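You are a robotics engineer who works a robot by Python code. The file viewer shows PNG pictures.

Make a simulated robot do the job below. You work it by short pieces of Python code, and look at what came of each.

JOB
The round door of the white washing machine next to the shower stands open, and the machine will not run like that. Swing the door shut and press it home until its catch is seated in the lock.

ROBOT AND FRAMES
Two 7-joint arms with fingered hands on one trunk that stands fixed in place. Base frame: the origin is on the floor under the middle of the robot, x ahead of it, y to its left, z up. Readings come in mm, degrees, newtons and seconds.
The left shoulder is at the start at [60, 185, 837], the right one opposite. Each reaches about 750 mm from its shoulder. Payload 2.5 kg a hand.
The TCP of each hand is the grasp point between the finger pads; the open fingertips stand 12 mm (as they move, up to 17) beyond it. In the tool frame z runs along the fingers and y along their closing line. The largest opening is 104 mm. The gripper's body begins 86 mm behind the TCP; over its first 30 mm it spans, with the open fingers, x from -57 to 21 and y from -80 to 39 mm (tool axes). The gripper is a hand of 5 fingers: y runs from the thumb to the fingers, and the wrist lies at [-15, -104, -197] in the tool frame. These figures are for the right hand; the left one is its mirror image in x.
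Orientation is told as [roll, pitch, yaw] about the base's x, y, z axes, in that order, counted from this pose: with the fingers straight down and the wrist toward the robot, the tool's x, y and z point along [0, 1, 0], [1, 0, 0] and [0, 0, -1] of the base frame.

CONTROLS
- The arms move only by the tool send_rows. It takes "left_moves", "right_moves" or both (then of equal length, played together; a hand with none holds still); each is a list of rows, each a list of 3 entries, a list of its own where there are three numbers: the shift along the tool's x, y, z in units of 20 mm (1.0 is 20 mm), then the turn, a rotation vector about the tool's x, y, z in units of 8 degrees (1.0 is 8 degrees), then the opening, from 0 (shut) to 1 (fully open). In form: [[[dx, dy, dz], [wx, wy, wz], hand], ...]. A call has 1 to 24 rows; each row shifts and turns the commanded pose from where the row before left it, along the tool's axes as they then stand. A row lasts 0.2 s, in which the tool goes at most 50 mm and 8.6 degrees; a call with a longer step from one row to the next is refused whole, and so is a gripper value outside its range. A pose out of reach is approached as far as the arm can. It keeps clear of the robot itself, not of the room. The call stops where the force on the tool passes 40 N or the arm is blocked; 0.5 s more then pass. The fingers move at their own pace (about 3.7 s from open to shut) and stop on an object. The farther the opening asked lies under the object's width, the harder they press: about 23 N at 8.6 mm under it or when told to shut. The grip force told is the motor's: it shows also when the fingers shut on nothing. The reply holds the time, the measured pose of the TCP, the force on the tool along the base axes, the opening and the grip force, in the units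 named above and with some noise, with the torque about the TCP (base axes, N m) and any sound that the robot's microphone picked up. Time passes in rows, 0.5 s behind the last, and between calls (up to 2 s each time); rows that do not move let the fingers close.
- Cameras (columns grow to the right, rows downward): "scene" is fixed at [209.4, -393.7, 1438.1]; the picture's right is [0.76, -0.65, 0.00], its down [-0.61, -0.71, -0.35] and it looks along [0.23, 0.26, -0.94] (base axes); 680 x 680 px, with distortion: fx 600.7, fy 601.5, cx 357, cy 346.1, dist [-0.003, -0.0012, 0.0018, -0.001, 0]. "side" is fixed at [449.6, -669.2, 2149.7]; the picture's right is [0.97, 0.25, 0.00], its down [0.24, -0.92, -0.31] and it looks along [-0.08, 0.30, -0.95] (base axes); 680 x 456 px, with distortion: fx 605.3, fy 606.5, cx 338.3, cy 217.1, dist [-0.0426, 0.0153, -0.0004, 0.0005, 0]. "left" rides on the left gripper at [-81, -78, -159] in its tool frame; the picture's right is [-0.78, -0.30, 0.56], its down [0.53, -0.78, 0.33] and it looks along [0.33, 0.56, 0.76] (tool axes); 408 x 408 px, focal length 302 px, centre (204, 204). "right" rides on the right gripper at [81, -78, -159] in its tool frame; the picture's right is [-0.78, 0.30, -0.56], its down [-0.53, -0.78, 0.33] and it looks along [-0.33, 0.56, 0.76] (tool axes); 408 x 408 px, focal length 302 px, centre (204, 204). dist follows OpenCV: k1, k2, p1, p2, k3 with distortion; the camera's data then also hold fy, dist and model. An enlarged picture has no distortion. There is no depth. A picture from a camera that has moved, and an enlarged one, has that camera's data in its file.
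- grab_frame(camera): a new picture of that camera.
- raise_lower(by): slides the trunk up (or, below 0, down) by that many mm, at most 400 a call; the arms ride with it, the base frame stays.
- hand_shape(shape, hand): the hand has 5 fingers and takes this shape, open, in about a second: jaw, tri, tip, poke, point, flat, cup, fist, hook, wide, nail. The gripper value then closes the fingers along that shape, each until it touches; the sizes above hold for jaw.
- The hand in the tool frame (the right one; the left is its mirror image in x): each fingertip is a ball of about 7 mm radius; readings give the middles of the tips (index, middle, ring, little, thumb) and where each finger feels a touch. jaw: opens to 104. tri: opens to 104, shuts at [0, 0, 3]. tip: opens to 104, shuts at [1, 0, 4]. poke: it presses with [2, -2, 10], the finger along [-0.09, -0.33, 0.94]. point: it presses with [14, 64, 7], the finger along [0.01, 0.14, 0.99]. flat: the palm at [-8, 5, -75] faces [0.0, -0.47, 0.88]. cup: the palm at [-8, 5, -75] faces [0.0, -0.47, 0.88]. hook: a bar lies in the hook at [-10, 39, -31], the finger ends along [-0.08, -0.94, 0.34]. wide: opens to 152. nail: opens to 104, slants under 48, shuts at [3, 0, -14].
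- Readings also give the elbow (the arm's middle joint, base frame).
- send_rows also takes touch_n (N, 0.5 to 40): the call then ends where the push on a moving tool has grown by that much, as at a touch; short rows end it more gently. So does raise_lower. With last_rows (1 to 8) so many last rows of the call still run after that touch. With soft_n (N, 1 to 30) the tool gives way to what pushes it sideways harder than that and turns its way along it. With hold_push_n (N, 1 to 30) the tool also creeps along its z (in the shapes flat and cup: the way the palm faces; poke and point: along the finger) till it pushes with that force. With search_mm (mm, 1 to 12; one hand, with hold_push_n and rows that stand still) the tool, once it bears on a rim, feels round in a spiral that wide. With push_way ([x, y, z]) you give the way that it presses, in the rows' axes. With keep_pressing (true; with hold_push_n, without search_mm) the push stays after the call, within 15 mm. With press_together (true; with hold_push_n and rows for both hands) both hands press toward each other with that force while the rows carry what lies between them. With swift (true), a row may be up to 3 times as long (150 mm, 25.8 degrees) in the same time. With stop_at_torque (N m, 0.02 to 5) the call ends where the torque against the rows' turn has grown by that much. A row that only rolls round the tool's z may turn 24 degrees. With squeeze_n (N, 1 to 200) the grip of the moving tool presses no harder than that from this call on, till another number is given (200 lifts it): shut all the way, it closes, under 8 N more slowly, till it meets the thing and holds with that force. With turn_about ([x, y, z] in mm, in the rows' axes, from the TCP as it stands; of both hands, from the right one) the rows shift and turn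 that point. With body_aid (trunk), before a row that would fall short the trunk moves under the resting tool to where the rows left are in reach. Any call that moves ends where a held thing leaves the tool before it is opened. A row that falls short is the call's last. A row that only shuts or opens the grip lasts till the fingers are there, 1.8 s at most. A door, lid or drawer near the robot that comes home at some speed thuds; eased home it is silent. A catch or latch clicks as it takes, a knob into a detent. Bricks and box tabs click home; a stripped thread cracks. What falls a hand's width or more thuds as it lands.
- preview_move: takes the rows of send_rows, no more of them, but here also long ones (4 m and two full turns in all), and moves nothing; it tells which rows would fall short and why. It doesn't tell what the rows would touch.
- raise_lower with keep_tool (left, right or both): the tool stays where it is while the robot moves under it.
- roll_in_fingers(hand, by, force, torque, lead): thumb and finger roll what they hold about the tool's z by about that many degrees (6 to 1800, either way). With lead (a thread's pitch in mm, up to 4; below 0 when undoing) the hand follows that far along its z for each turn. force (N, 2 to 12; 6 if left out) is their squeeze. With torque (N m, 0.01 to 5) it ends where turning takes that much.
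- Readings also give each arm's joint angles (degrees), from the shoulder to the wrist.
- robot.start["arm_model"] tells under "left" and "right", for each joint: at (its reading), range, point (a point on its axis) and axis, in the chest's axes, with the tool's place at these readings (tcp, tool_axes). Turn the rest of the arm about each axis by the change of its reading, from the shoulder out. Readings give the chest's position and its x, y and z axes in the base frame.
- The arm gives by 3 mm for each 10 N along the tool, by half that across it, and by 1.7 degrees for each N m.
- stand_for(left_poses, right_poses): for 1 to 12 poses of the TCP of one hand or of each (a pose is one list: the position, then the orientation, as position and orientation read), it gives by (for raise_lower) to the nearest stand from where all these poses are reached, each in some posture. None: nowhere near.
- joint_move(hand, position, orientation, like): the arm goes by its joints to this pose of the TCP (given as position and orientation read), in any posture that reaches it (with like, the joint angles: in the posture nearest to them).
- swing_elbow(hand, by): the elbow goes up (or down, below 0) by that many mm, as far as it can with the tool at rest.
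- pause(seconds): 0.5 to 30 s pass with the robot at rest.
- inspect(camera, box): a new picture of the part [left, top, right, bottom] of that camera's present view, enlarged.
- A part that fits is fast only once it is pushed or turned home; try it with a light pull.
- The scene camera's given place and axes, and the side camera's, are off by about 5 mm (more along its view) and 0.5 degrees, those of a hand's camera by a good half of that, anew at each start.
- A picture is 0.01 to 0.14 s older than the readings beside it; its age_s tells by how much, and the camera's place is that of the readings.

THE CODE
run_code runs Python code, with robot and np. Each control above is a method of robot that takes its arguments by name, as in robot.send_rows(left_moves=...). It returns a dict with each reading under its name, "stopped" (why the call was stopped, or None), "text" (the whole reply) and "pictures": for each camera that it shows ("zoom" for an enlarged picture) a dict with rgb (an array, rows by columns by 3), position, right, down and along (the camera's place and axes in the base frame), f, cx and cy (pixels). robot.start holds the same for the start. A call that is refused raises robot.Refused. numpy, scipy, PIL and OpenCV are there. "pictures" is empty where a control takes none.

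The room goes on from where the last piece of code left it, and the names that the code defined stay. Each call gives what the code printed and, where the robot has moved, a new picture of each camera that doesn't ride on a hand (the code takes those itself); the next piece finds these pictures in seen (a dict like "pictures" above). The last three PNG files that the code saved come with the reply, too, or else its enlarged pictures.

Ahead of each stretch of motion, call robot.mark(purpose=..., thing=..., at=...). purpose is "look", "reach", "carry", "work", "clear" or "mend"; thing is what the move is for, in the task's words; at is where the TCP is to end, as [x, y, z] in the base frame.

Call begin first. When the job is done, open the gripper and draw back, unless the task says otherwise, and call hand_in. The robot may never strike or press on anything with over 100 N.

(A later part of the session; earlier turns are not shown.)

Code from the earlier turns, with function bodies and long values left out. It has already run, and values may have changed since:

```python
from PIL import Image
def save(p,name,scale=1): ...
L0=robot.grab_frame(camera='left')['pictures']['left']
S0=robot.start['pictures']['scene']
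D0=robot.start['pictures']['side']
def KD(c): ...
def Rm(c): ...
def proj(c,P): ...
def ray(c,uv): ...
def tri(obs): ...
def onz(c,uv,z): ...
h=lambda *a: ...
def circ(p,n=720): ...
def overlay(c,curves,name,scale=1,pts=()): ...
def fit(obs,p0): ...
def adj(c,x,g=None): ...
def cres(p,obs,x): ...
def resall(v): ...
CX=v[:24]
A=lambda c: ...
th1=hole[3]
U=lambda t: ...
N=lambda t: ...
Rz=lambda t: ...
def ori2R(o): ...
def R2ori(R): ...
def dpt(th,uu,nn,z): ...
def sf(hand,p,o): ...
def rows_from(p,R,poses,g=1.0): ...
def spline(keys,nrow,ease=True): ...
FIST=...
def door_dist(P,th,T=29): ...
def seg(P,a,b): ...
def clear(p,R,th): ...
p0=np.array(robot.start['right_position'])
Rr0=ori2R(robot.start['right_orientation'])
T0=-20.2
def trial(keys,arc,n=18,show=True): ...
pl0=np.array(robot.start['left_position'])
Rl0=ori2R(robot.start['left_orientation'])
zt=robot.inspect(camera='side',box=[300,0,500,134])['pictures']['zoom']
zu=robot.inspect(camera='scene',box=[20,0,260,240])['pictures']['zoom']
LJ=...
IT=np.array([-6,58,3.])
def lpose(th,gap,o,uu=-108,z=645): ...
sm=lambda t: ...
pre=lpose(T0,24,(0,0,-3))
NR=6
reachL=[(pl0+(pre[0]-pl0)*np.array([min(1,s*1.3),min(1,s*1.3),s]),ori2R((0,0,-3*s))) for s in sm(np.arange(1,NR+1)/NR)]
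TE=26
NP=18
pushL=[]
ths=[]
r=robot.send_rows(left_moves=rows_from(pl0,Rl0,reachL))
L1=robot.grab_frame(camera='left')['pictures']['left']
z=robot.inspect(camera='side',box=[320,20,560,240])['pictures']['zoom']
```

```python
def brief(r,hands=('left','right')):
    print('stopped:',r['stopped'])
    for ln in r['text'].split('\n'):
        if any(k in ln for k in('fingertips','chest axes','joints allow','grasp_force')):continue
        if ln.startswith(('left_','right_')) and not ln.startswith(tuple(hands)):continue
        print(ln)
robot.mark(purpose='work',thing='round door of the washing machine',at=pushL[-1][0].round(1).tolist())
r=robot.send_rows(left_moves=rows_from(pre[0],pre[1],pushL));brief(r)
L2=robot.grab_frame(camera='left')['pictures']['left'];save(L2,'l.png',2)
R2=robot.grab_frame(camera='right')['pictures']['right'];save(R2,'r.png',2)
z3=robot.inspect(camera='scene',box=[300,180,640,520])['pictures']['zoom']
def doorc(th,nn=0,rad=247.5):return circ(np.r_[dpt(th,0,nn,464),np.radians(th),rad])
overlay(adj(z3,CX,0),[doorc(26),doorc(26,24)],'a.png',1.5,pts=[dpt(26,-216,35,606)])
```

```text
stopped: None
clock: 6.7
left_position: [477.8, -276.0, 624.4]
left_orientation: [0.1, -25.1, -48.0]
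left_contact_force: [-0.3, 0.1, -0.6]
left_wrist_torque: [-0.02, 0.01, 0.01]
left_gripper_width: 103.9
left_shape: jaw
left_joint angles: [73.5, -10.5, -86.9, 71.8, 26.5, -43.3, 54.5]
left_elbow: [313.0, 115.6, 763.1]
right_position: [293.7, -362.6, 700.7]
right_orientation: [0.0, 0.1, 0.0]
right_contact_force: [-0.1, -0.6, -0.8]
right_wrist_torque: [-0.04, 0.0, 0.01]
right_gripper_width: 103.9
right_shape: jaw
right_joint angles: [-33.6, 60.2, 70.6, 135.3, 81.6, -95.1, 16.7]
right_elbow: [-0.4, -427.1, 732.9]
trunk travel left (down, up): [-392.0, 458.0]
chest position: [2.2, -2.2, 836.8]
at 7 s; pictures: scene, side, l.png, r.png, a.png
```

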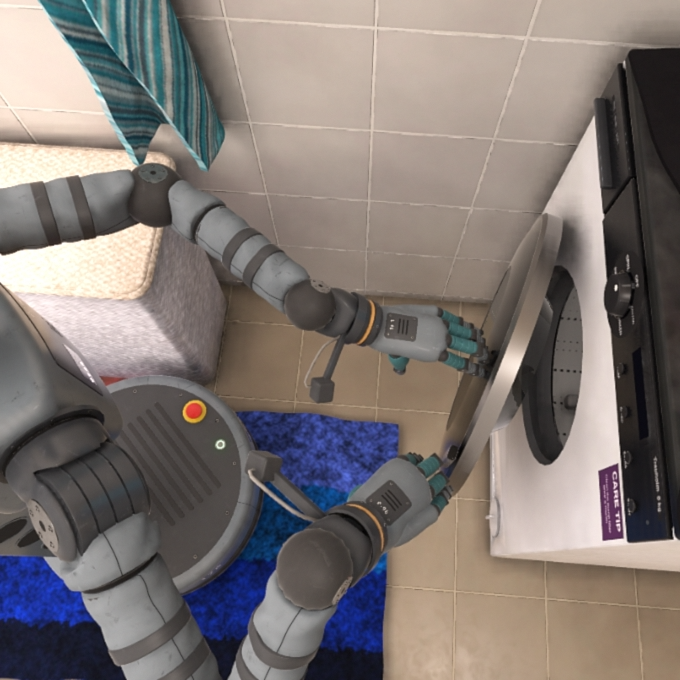

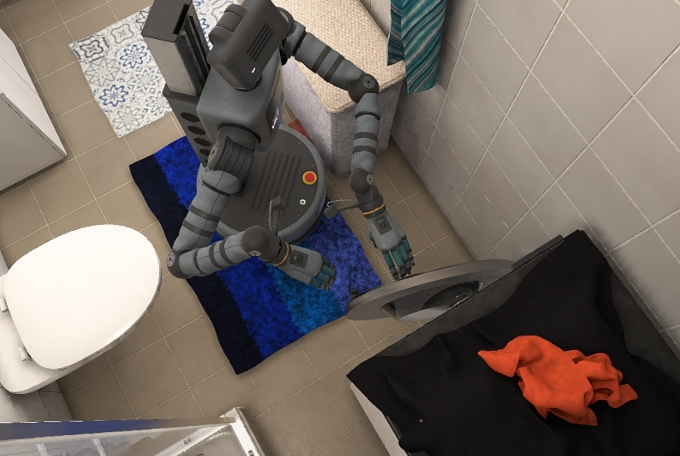

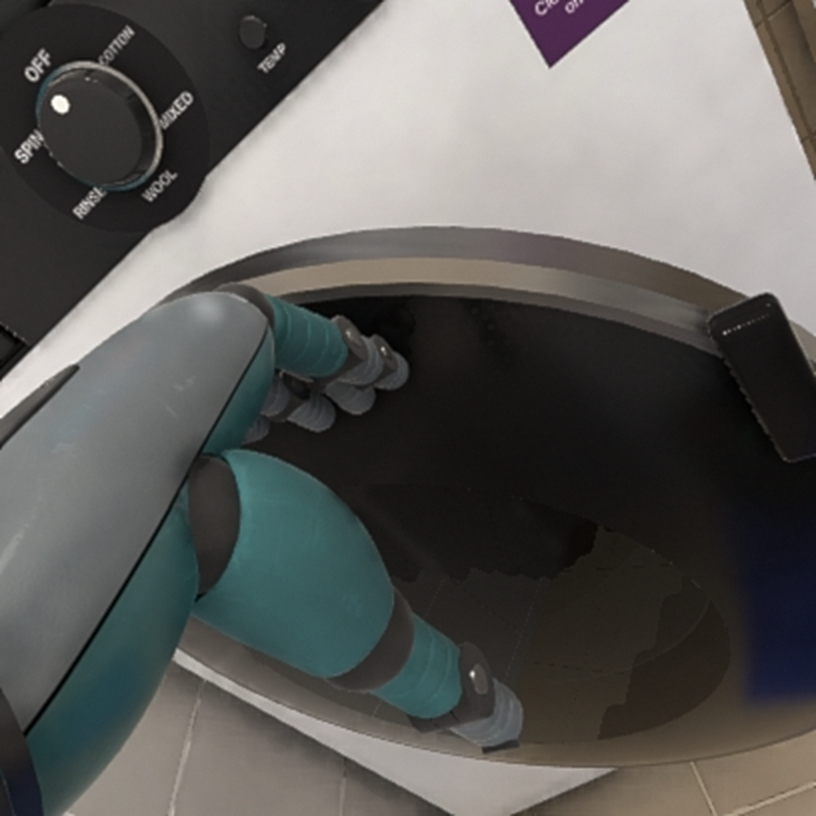

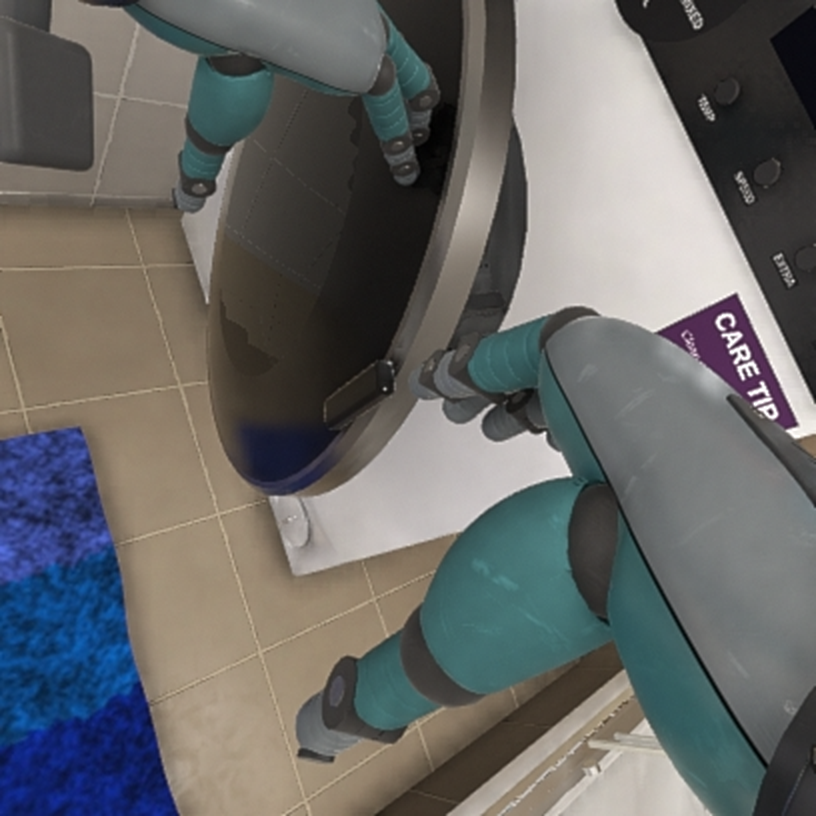

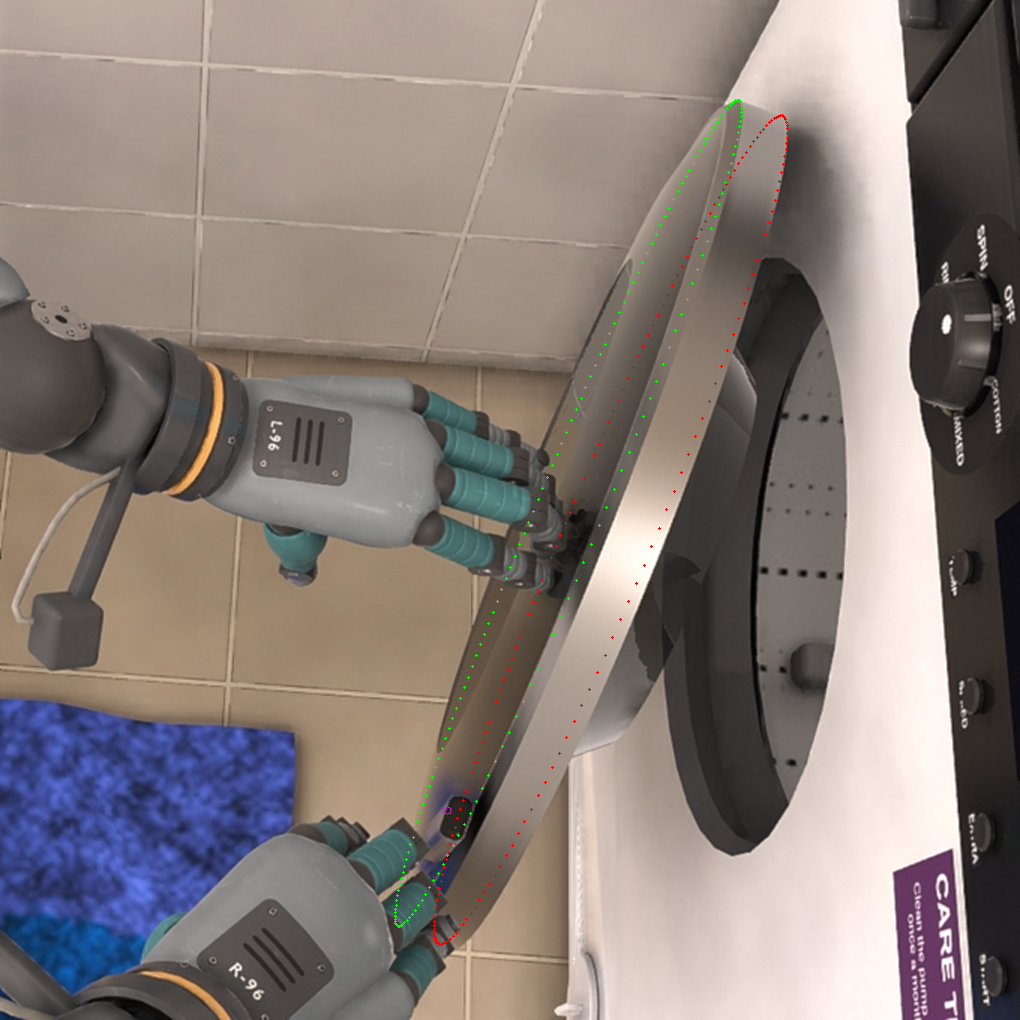

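```python
print('handle bottom',tri([(L2,h(800,458)),(adj(R2,CX,3),h(332,412))]),'top',tri([(L2,h(742,312)),(adj(R2,CX,3),h(386,378)),(adj(z3,CX,0),(457/1.5,818/1.5))]),dpt(26.7,-216,35,606))
T1=26.7
pL,RL=pushL[-1];oL=R2ori(RL)
pLe=np.array([405,-135,725.]);oLe=np.array([0,-17,-33.])
clrL=[(pL+(pLe-pL)*s,ori2R(oL+(oLe-oL)*s)) for s in sm(np.arange(1,8)/7)]
print(robot.preview_move(left_moves=rows_from(pL,RL,clrL))['text'].split('\n')[0], 'wrist',pLe+ori2R(oLe)@[15,-104,-197])
print([round(min(min(door_dist(p+R@np.array(c,float),T1))-r for c,r in LJ)) for p,R in clrL])
UR,ZR=-170,452
preR=(dpt(T1,UR,82,ZR),ori2R((0,-35,-52)))
keys=[(p0,(0,0,0)),((358,-312,570),(0,-16,-24)),(preR[0],(0,-35,-52))]
reachR=spline(keys,12)
LS=[(pLe+ori2R(oLe)@np.array(c,float),r) for c,r in LJ+[((15,-104,-197),46),((15,-50,-130),42)]]
for p,R in reachR:
    S=[(p+R@np.array(c,float),r) for c,r in FIST];w=p+R@[-15,-104,-197]
    print(p.round(0),R2ori(R).round(0),np.min([np.array(door_dist(P,T1,38))-r for P,r in S],axis=0).round(0),round(min(np.linalg.norm(P-Q)-r-q for P,r in S for Q,q in LS)),w.round(0),np.linalg.norm(w-[60,-185,837]).round(0))
rows=rows_from(p0,Rr0,reachR+[(dpt(t,UR,45,ZR),ori2R((0,-35,y))) for t,y in((30,-51),(38,-48),(46,-45))])
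print(np.max([np.linalg.norm(a[0])*20 for a in rows[:12]]),np.max([np.linalg.norm(a[1])*8 for a in rows[:12]]))
print(robot.preview_move(right_moves=rows)['text'].split('\n')[0])
```

```text
handle bottom (array([ 417.4, -374.6,  532.4]), [array([-2.2, -1.3]), array([-1. ,  0.8])]) top (array([ 412.9, -375.4,  604.6]), [array([-4.3,  1.8]), array([0.9, 0.2]), array([-2.3,  2.7])]) [ 416.41 -374.37  606.  ]
every row is in reach wrist [281.45 -36.88 882.99]
[13, 36, 67, 102, 136, 162, 172]
[ 298. -358.  692.] [ 0. -1. -1.] [142. 129.] 92 [ 190. -371.  887.] 232.0
[ 305. -351.  676.] [ 0. -3. -4.] [128. 114.] 82 [ 191. -358.  868.] 219.0
[ 314. -341.  655.] [ 0. -5. -8.] [111.  96.] 72 [ 193. -340.  843.] 204.0
[ 326. -331.  631.] [  0.  -8. -12.] [92. 77.] 70 [ 195. -318.  811.] 192.0
[ 340. -321.  604.] [  0. -11. -17.] [75. 60.] 81 [ 200. -293.  776.] 188.0
[ 355. -313.  575.] [ -0. -15. -23.] [60. 50.] 80 [ 209. -268.  738.] 197.0
[ 372. -309.  547.] [  0. -19. -29.] [48. 43.] 64 [ 222. -243.  699.] 221.0
[ 389. -308.  520.] [  0. -23. -35.] [41. 38.] 63 [ 238. -220.  660.] 254.0
[ 405. -308.  496.] [  0. -27. -41.] [37. 34.] 81 [ 257. -200.  623.] 291.0
[ 420. -310.  476.] [  0. -31. -46.] [33. 30.] 106 [ 276. -184.  592.] 327.0
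[ 430. -311.  461.] [  0. -33. -50.] [30. 28.] 112 [ 292. -172.  568.] 356.0
[ 436. -312.  452.] [ -0. -35. -52.] [29. 27.] 118 [ 303. -165.  554.] 373.0
33.18912541155068 7.350347746292181
right hand would fall short: row 4, 5, 6, 7, 8, 9, 10, 11 (row 4: joint 4 at its end (1 is at the shoulder); short by 27.0 mm and 5.0 degrees; another posture of the arm reaches the last pose; with body_aid the robot looks for a place from which the rows are in reach)
at 7 s; pictures: scene, side
```

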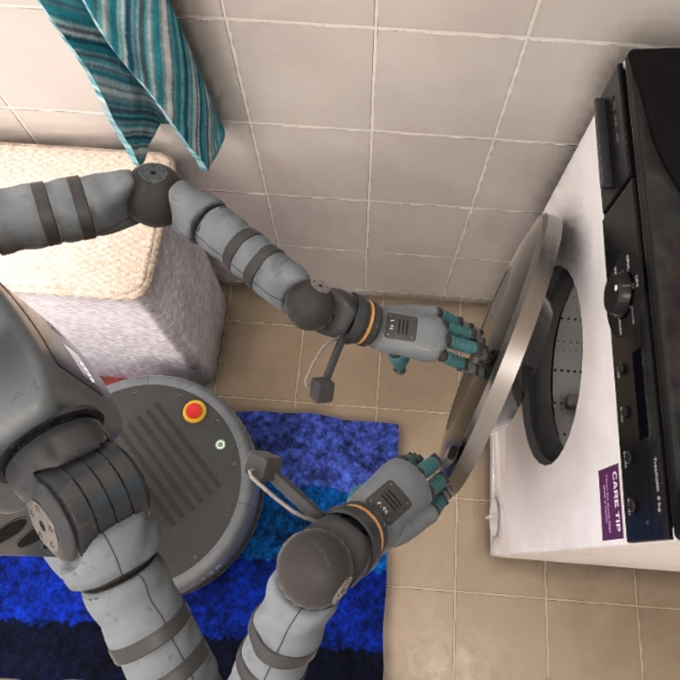

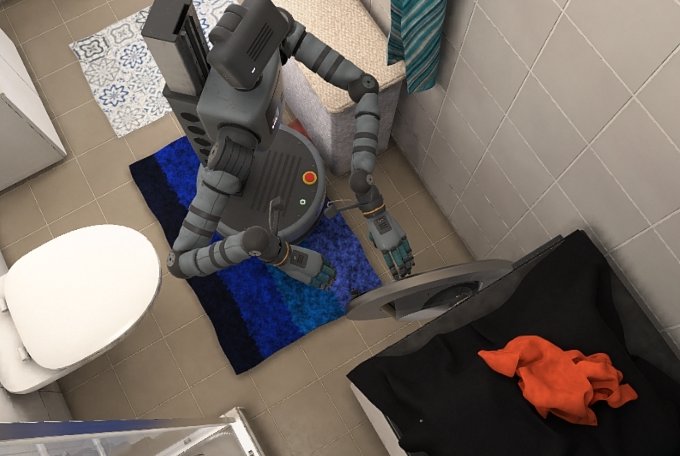

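```python
preR=(dpt(T1,UR,82,ZR),ori2R((0,-33,-48)))
keys=[(p0,(0,0,0)),((330,-337,612),(0,-5,-5)),((374,-318,525),(0,-17,-22)),(preR[0],(0,-33,-48))]
reachR=spline(keys,14)
for p,R in reachR:
    S=[(p+R@np.array(c,float),r) for c,r in FIST];w=p+R@[-15,-104,-197]
    print(p.round(0),R2ori(R).round(0),np.min([np.array(door_dist(P,T1,38))-r for P,r in S],axis=0).round(0),round(min(np.linalg.norm(P-Q)-r-q for P,r in S for Q,q in LS)),w.round(0),np.linalg.norm(w-[60,-185,837]).round(0))
rows=rows_from(p0,Rr0,reachR+[(dpt(t,UR,45,ZR),ori2R((0,-35,y))) for t,y in((30,-48),(38,-46),(46,-45))])
print(np.max([np.linalg.norm(a[0])*20 for a in rows[:14]]),np.max([np.linalg.norm(a[1])*8 for a in rows[:14]]))
print(robot.preview_move(right_moves=rows)['text'].split('\n')[0])
```

```text
[ 297. -360.  693.] [ 0. -0. -0.] [143. 130.] 96 [ 192. -375.  890.] 238.0
[ 302. -357.  680.] [ 0. -1. -0.] [131. 118.] 92 [ 196. -371.  876.] 234.0
[ 309. -352.  663.] [ 0. -1. -1.] [116. 101.] 88 [ 200. -364.  858.] 228.0
[ 317. -346.  643.] [ 0. -3. -2.] [99. 83.] 86 [ 204. -356.  835.] 223.0
[ 327. -339.  620.] [ 0. -4. -4.] [82. 65.] 90 [ 207. -345.  808.] 219.0
[ 337. -332.  595.] [ 0. -7. -7.] [65. 50.] 100 [ 210. -332.  778.] 218.0
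[ 349. -326.  569.] [ -0. -10. -12.] [51. 41.] 114 [ 213. -314.  745.] 220.0
[ 362. -321.  544.] [  0. -14. -17.] [39. 36.] 100 [ 217. -291.  710.] 228.0
[ 377. -317.  521.] [ -0. -18. -23.] [32. 31.] 89 [ 225. -269.  676.] 245.0
[ 393. -315.  500.] [  0. -22. -29.] [29. 27.] 87 [ 237. -245.  645.] 268.0
[ 408. -313.  483.] [ -0. -25. -35.] [28. 25.] 96 [ 253. -222.  616.] 296.0
[ 421. -313.  469.] [ -0. -29. -41.] [27. 24.] 111 [ 270. -202.  591.] 324.0
[ 430. -312.  458.] [  0. -31. -45.] [26. 24.] 118 [ 285. -186.  572.] 348.0
[ 436. -312.  452.] [  0. -33. -48.] [26. 25.] 119 [ 295. -177.  561.] 363.0
28.962141599640443 7.2499828012333545
every row is in reach
at 7 s; pictures: scene, side
```

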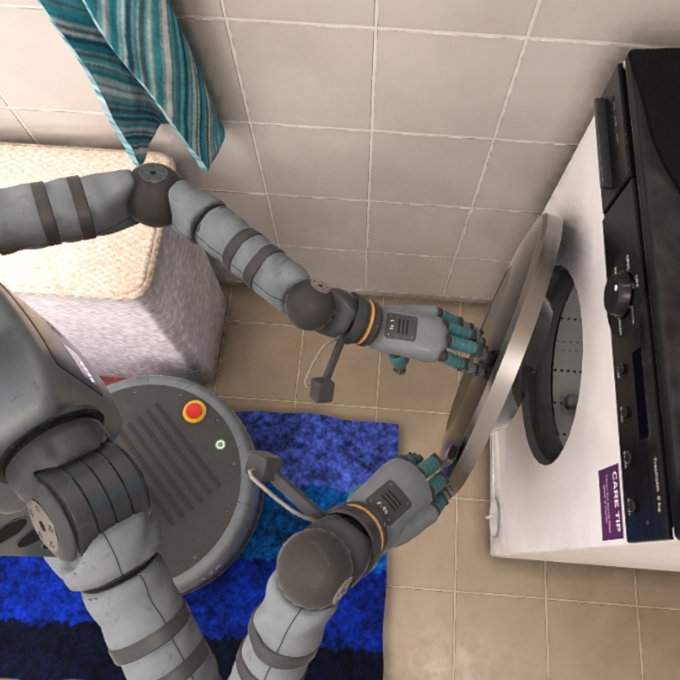

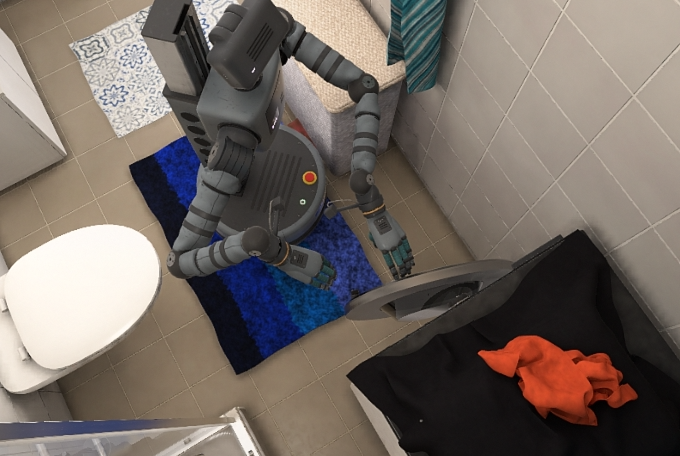

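```python
robot.mark(purpose='clear',thing='round door of the washing machine',at=pLe.tolist())
r=robot.send_rows(left_moves=rows_from(pL,RL,clrL));brief(r,('left',))
assert r['stopped'] is None
robot.mark(purpose='reach',thing='round door of the washing machine',at=preR[0].round(1).tolist())
r=robot.hand_shape(shape='fist',hand='right');brief(r,('right',));print(r['right_fingertips'])
assert r['stopped'] is None and max(t[1] for t in r['right_fingertips'])<35
r=robot.send_rows(right_moves=rows_from(p0,Rr0,reachR));brief(r,('right',));print(r['right_fingertips'])
R3=robot.grab_frame(camera='right')['pictures']['right'];save(R3,'r.png',2)
L3=robot.grab_frame(camera='left')['pictures']['left'];save(L3,'l.png',2)
z4=robot.inspect(camera='scene',box=[300,180,640,520])['pictures']['zoom']
pr=np.array(r['right_position']);Rr=ori2R(r['right_orientation'])
overlay(adj(z4,CX,0),[doorc(T1),doorc(T1,24)],'a.png',1.5,pts=[pr+Rr@np.array(c,float) for c,_ in FIST[:8]])
```

```text
stopped: None
clock: 8.5
left_position: [403.8, -134.8, 727.1]
left_orientation: [-0.1, -17.1, -33.0]
left_contact_force: [0.4, -0.3, -0.1]
left_wrist_torque: [-0.01, -0.01, -0.02]
left_gripper_width: 103.6
left_shape: jaw
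left_joint angles: [88.4, 9.6, -77.7, 115.8, 42.5, -83.5, 71.0]
left_elbow: [326.8, 213.6, 833.0]
trunk travel left (down, up): [-392.0, 458.0]
chest position: [2.9, -2.3, 837.1]
stopped: None
clock: 10.1
right_position: [293.6, -362.6, 700.8]
right_orientation: [0.0, 0.1, -0.1]
right_contact_force: [0.1, 0.2, 0.0]
right_wrist_torque: [-0.03, -0.01, 0.03]
right_gripper_width: 0.0
right_shape: fist
right_joint angles: [-33.6, 60.3, 70.7, 135.2, 81.7, -95.2, 16.6]
right_elbow: [2.5, -427.1, 732.0]
trunk travel left (down, up): [-392.0, 458.0]
chest position: [3.0, -2.3, 837.2]
[[7.7, -4.8, -51.4], [-10.4, -8.1, -51.8], [-25.2, -11.3, -56.6], [-37.0, -10.6, -61.9], [31.2, 30.3, -21.2]]
stopped: None
clock: 13.7
right_position: [436.8, -309.6, 452.5]
right_orientation: [0.1, -32.9, -47.9]
right_contact_force: [-0.1, 0.6, 0.8]
right_wrist_torque: [0.01, 0.03, 0.01]
right_gripper_width: 0.0
right_shape: fist
right_joint angles: [-7.6, 11.5, -12.2, 102.5, -57.1, -64.8, 77.4]
right_elbow: [45.9, -237.4, 571.2]
trunk travel left (down, up): [-392.0, 458.0]
chest position: [3.4, -0.9, 836.2]
[[3.9, -4.4, -58.0], [-10.2, -7.6, -57.1], [-24.5, -9.6, -63.4], [-37.6, -8.8, -66.5], [19.6, 18.7, -20.4]]
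at 14 s; pictures: scene, side, r.png, l.png, a.png
```

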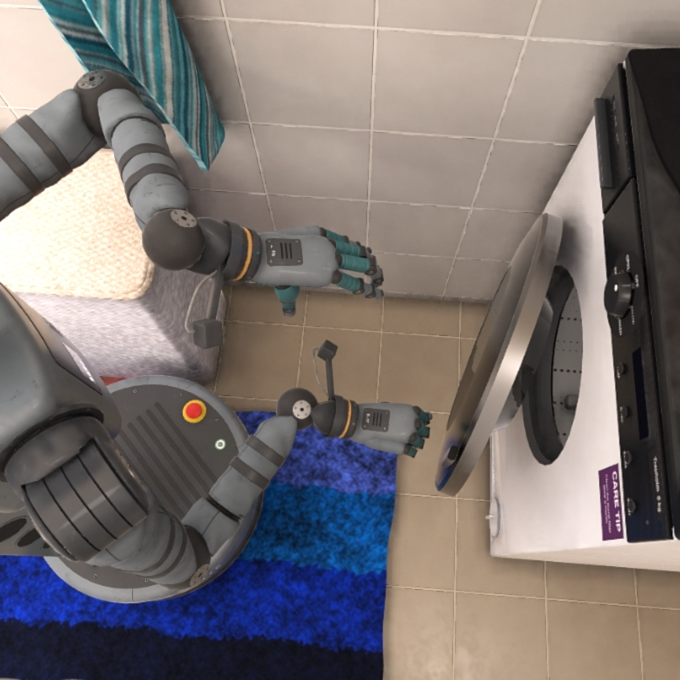

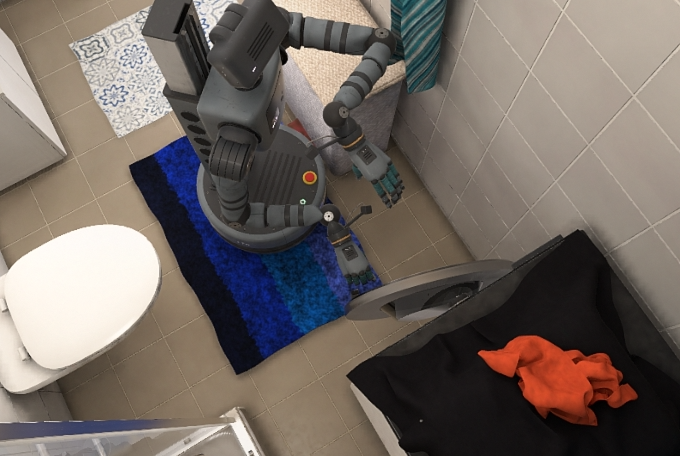

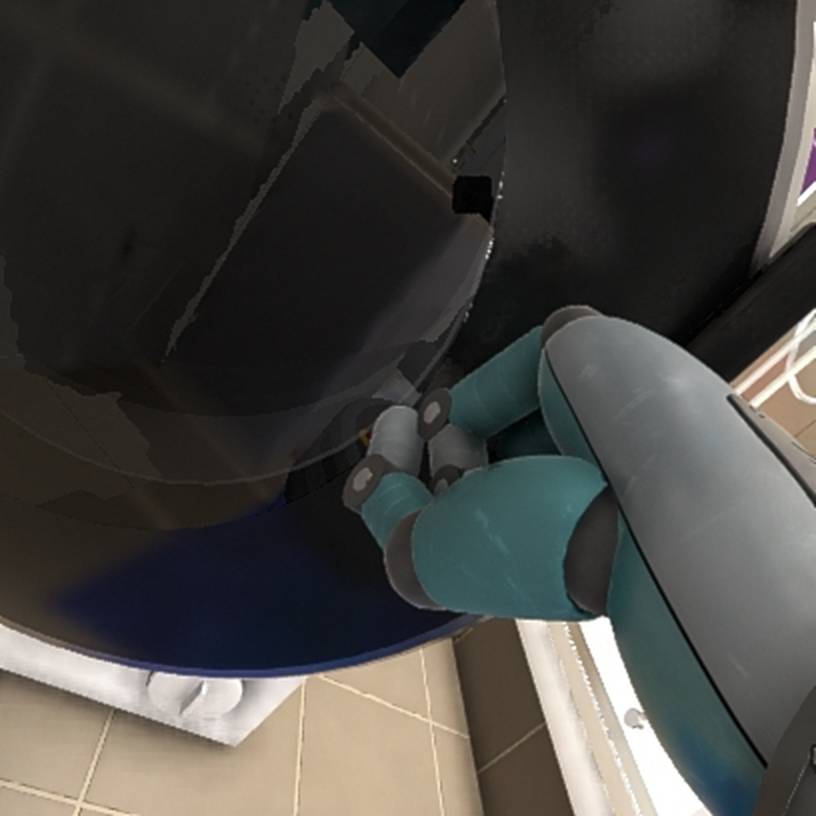

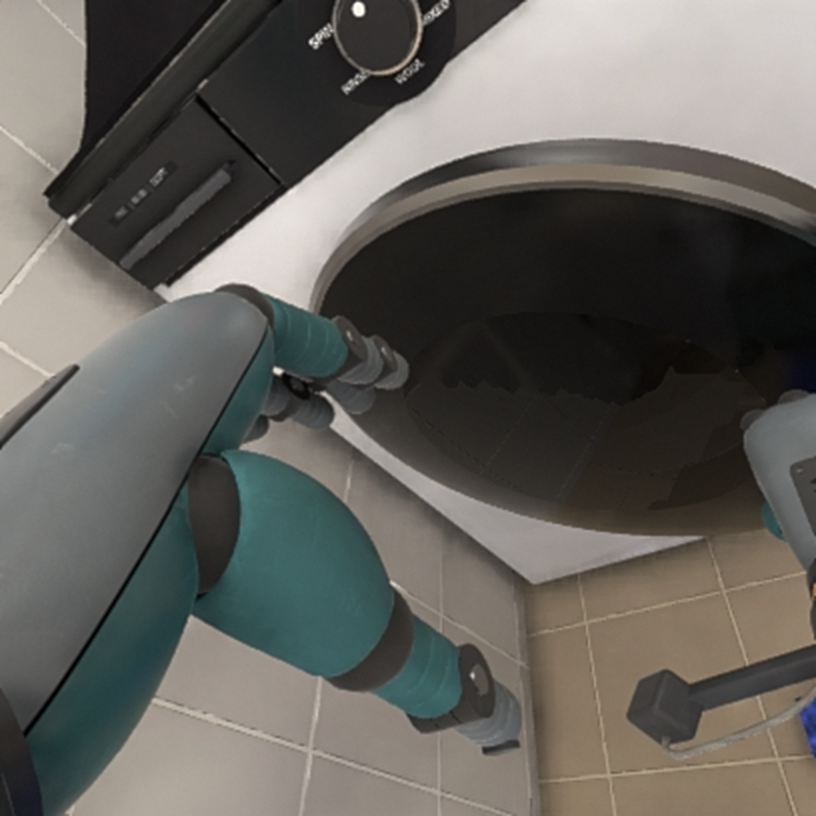

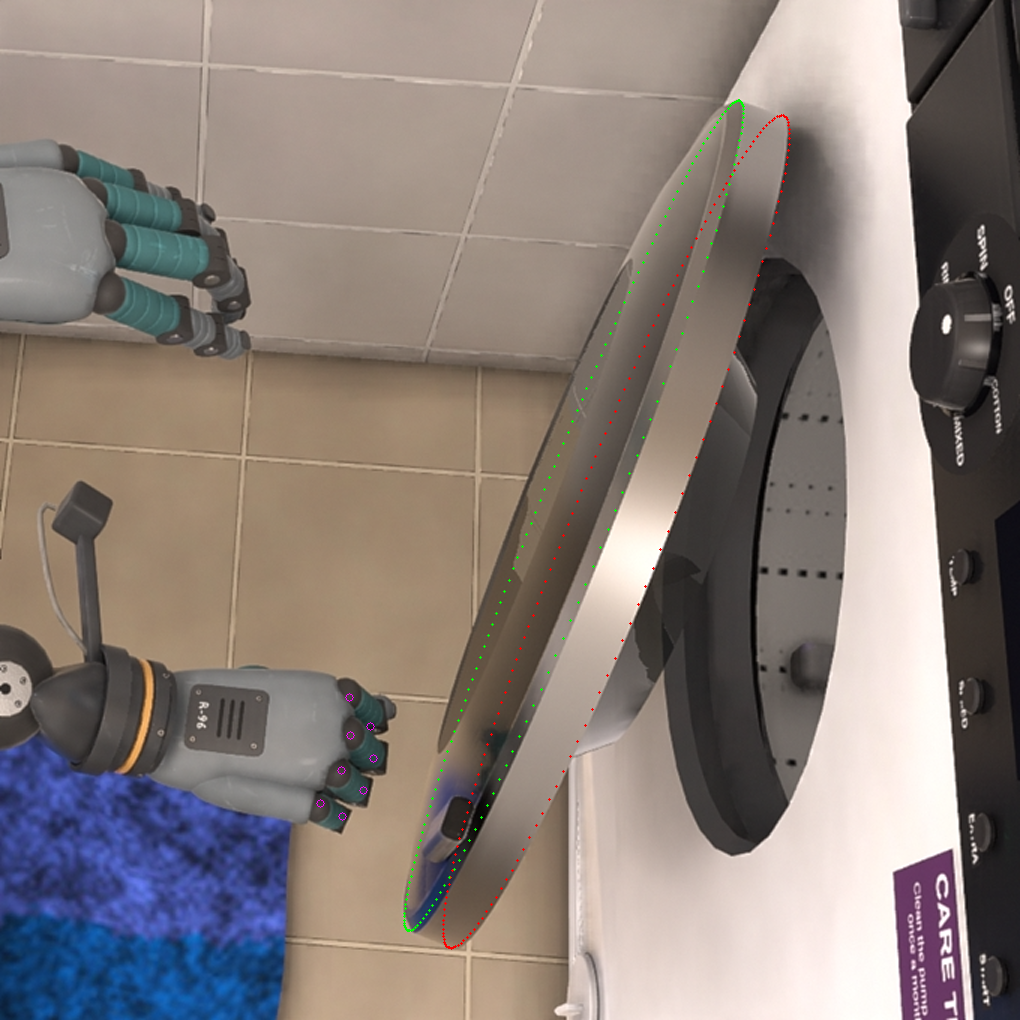

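```python
NC=47
def rpose(th):
    s=np.clip((th-21.8)/(42-21.8),0,1)
    return dpt(th,UR-3,NC,ZR),ori2R((0,-33-4*s,-48+9*s))
tha=[22.5,23.8,25.4,27.1,29.2,31.7,34.3,36.8,38.9,40.5,41.6,42.3]
pushR=[rpose(t) for t in tha]
thb=np.r_[42.3+np.cumsum([.55,.5,.45,.4]+[.3]*10)]
pressR=[rpose(t) for t in thb]
print(np.round([np.linalg.norm(a[0])*20 for a in rows_from(*preR,pushR+pressR)],1),thb[-1])
pv=robot.preview_move(right_moves=rows_from(*preR,pushR+pressR[-1:]))['text'].split('\n')[0];print(pv)
assert pv.startswith('every')
robot.mark(purpose='work',thing='round door of the washing machine',at=rpose(45.3)[0].round(1).tolist())
r=robot.send_rows(right_moves=rows_from(*preR,pushR));brief(r,('right',))
if r['stopped'] is None and np.linalg.norm(r['right_contact_force'])<8:
    r=robot.send_rows(right_moves=rows_from(*pushR[-1],pressR),touch_n=25);brief(r,('right',));print(r['right_fingertips'])
z5=robot.inspect(camera='scene',box=[340,190,680,530])['pictures']['zoom']
overlay(adj(z5,CX,0),[doorc(44.9),doorc(44.9,24)],'a.png',1.5)
```

```text
[ 5.   9.3 11.5 12.2 15.1 18.  18.7 18.  15.1 11.5  7.9  5.   4.   3.6  3.2  2.9  2.2  2.2  2.2  2.2  2.2  2.2  2.2  2.2  2.2  2.2] 47.199999999999996
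every row is in reach
stopped: None
clock: 16.6
right_position: [506.4, -439.1, 453.7]
right_orientation: [0.1, -36.8, -38.9]
right_contact_force: [-0.6, -0.4, 0.0]
right_wrist_torque: [-0.07, 0.01, 0.0]
right_gripper_width: 0.0
right_shape: fist
right_joint angles: [1.7, 28.7, -4.2, 82.1, -44.4, -38.8, 81.6]
right_elbow: [86.6, -314.1, 602.0]
trunk travel left (down, up): [-392.0, 458.0]
chest position: [3.2, -0.8, 837.4]
heard: click
stopped: stopped in row 11 (right hand): the force on the tool changed by as much as was asked; the commanded pose now lies on the row's line, as far along as the tool got
clock: 19.3
right_position: [515.7, -450.7, 454.2]
right_orientation: [0.1, -37.7, -38.0]
right_contact_force: [-9.5, 7.3, 1.9]
right_wrist_torque: [-0.14, -0.31, 0.2]
right_gripper_width: 0.0
right_shape: fist
right_touch: [-, -, -, -, [15.7, 25.1, -12.0]]
right_joint angles: [3.8, 29.0, -3.6, 77.8, -46.2, -34.9, 83.3]
right_elbow: [95.0, -316.4, 600.2]
trunk travel left (down, up): [-392.0, 458.0]
chest position: [2.3, -1.8, 837.6]
stopped in row 11 (right hand): the force on the tool changed by as much as was asked; the commanded pose now lies on the row's line, as far along as the tool got
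[[3.9, -4.4, -58.0], [-10.2, -7.6, -57.1], [-24.5, -9.6, -63.4], [-37.6, -8.8, -66.5], [19.5, 19.2, -19.4]]
at 19 s; pictures: scene, side, a.png
```

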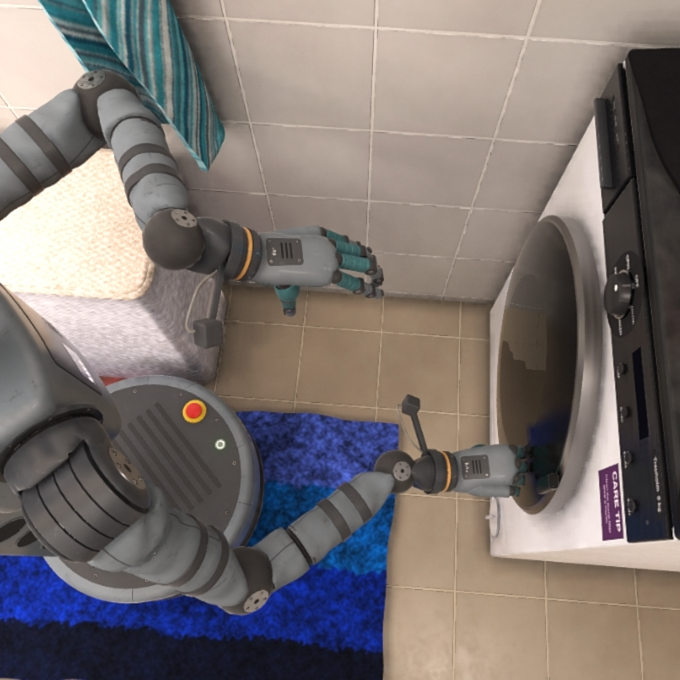

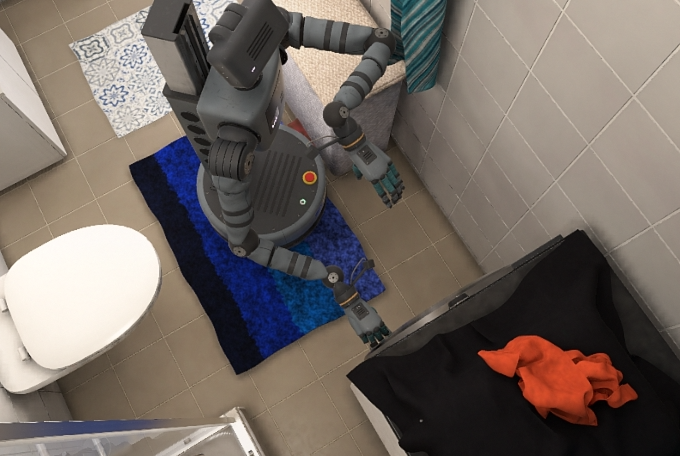

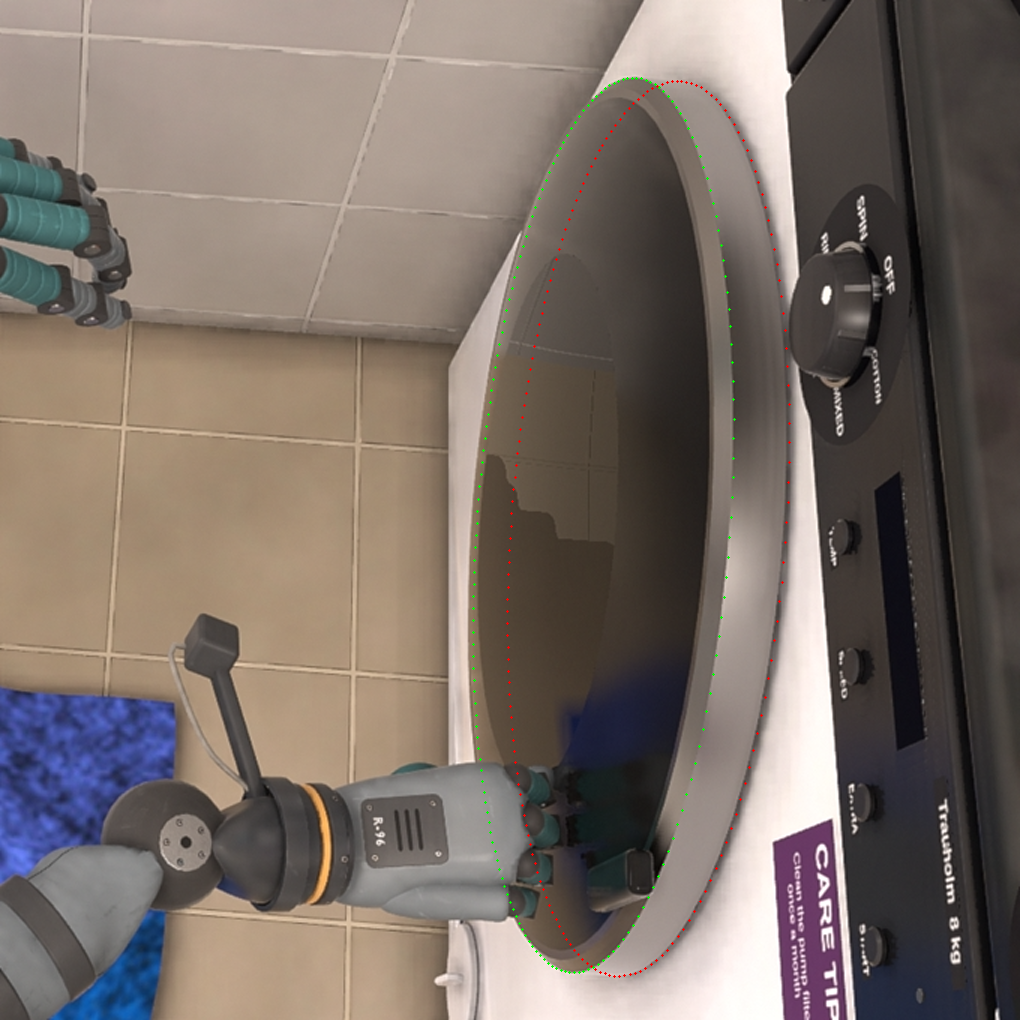

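```python
pr=np.array(r['right_position']);oR=np.array(r['right_orientation']);Rr=ori2R(oR)
pRe=pr+155*N(th1)+[0,0,40]
clrR=[(pr+(pRe-pr)*s,Rr) for s in sm(np.arange(1,8)/7)]
rows=rows_from(pr,Rr,clrR)
pv=robot.preview_move(right_moves=rows)['text'].split('\n')[0];print(pv);assert pv.startswith('every')
zA=robot.inspect(camera='scene',box=[500,410,620,530])['pictures']['zoom']
robot.mark(purpose='clear',thing='round door of the washing machine',at=pRe.round(1).tolist())
r=robot.send_rows(right_moves=rows);brief(r,('right',))
zB=robot.inspect(camera='scene',box=[500,410,620,530])['pictures']['zoom']
z6=robot.inspect(camera='scene',box=[340,190,680,530])['pictures']['zoom']
overlay(adj(z6,CX,0),[doorc(44.9),doorc(44.9,24)],'a.png',1.5)
Image.fromarray(np.hstack([zA['rgb'],zB['rgb']]).astype(np.uint8)).save('b.png')
R4=robot.grab_frame(camera='right')['pictures']['right'];save(R4,'r.png',2)
```

```text
every row is in reach
stopped: None
clock: 21.7
right_position: [409.0, -340.0, 495.2]
right_orientation: [0.1, -36.9, -39.0]
right_contact_force: [0.0, -0.2, 0.2]
right_wrist_torque: [-0.01, 0.01, 0.02]
right_gripper_width: 0.0
right_shape: fist
right_joint angles: [-20.2, 21.9, -6.0, 117.2, -50.4, -56.6, 75.0]
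right_elbow: [-7.9, -282.9, 595.6]
trunk travel left (down, up): [-392.0, 458.0]
chest position: [2.7, -2.1, 837.5]
at 22 s; pictures: scene, side, a.png, b.png, r.png
```

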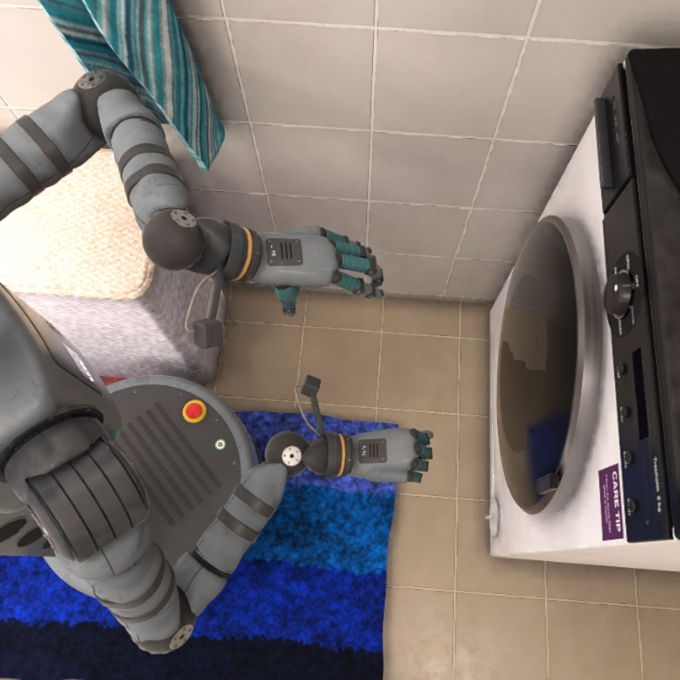

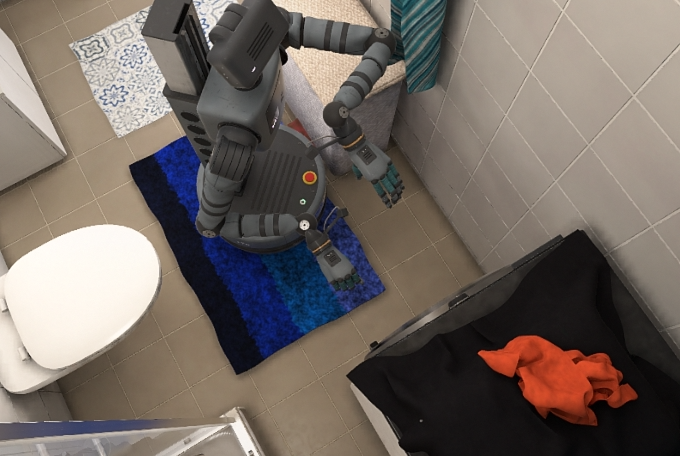

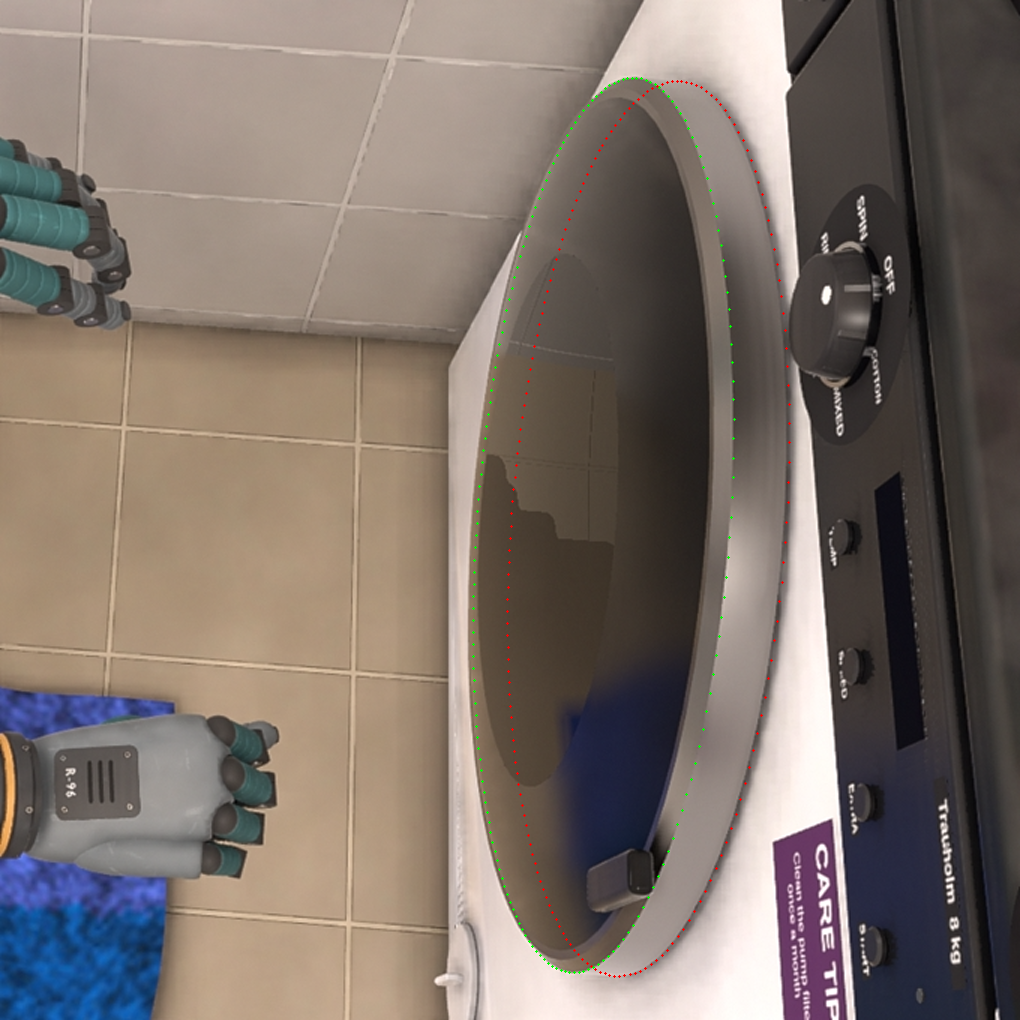

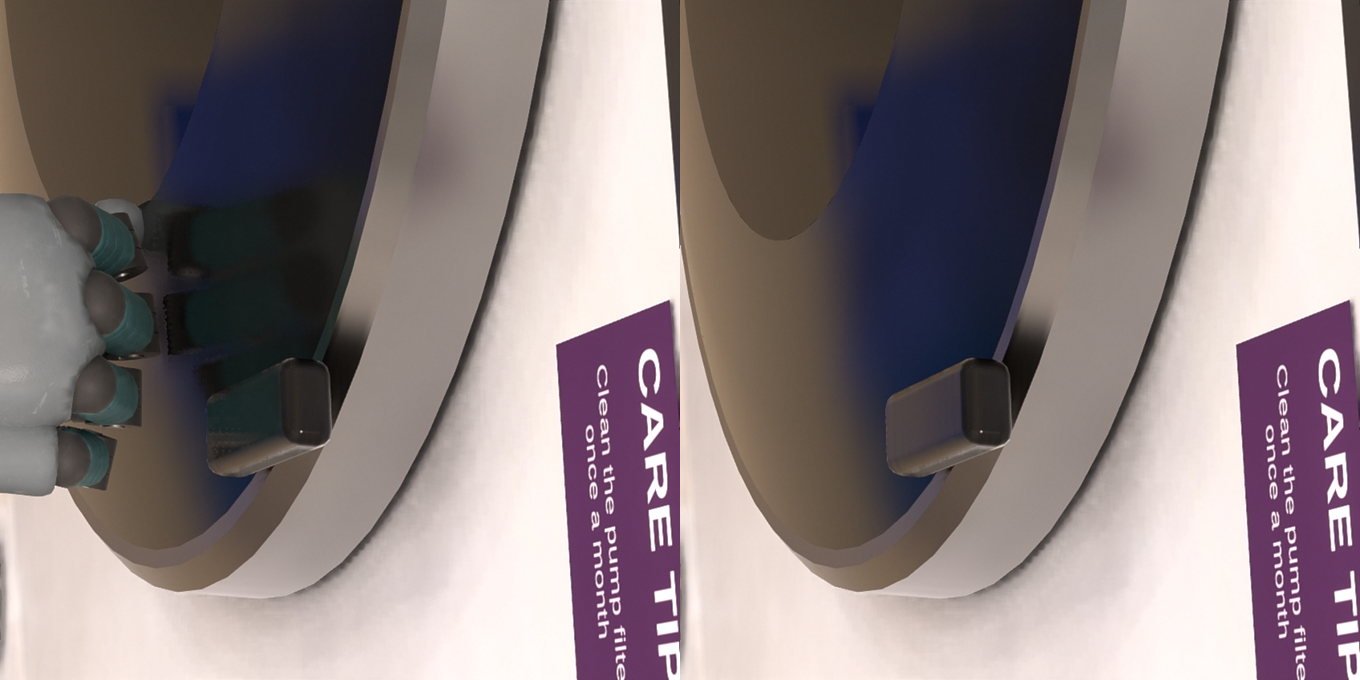

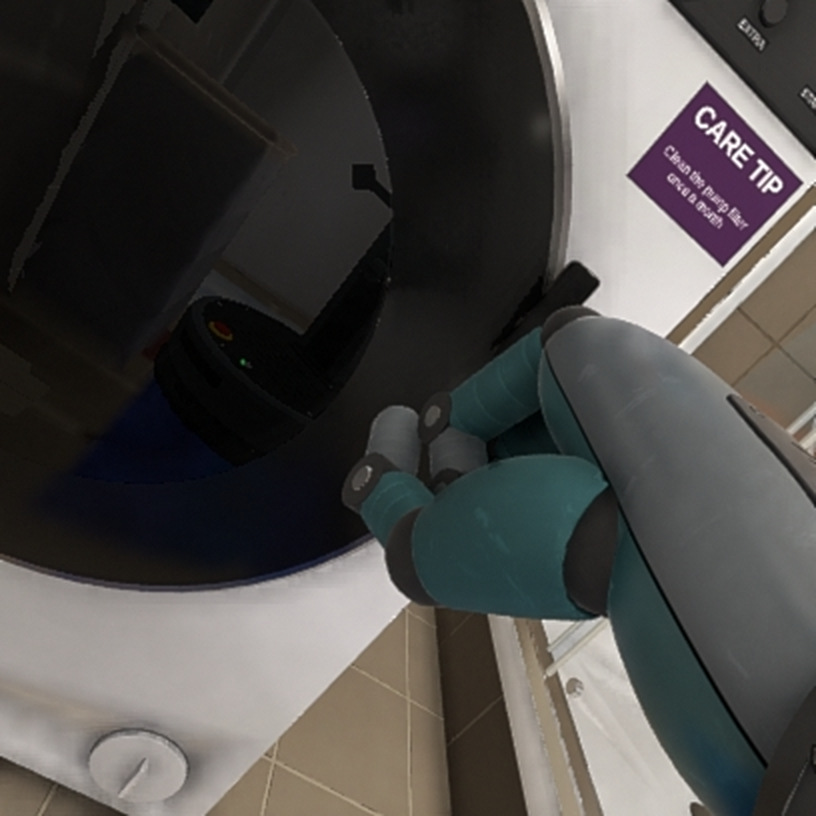

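```python
r=robot.hand_shape(shape='jaw',hand='right');brief(r)
zC=robot.inspect(camera='scene',box=[500,410,620,530])['pictures']['zoom']
def edge(z,row):
    g=np.asarray(z['rgb'],float)[row-1:row+2].mean((0,2));return int(300+np.argmax(np.diff(g)[300:345]))
print('handle edge, px (pressed, released, now):',[edge(z,420) for z in(zA,zB,zC)])
```

```text
stopped: None
clock: 22.6
left_position: [403.3, -134.5, 726.7]
left_orientation: [-0.1, -17.1, -33.1]
left_contact_force: [0.2, 0.3, 0.4]
left_wrist_torque: [-0.01, 0.02, 0.02]
left_gripper_width: 103.6
left_shape: jaw
left_joint angles: [88.4, 9.5, -77.8, 115.8, 42.4, -83.6, 71.1]
left_elbow: [327.7, 209.9, 833.3]
right_position: [409.2, -340.0, 495.1]
right_orientation: [0.2, -36.9, -39.0]
right_contact_force: [-0.2, 0.1, -0.2]
right_wrist_torque: [0.01, 0.03, 0.0]
right_gripper_width: 94.2
right_shape: jaw
right_joint angles: [-20.2, 21.9, -6.0, 117.2, -50.4, -56.5, 75.0]
right_elbow: [-7.9, -282.9, 595.6]
trunk travel left (down, up): [-392.0, 458.0]
chest position: [2.7, -2.1, 837.5]
handle edge, px (pressed, released, now): [335, 335, 335]
at 23 s; pictures: scene, side, 112_zoom.png
```

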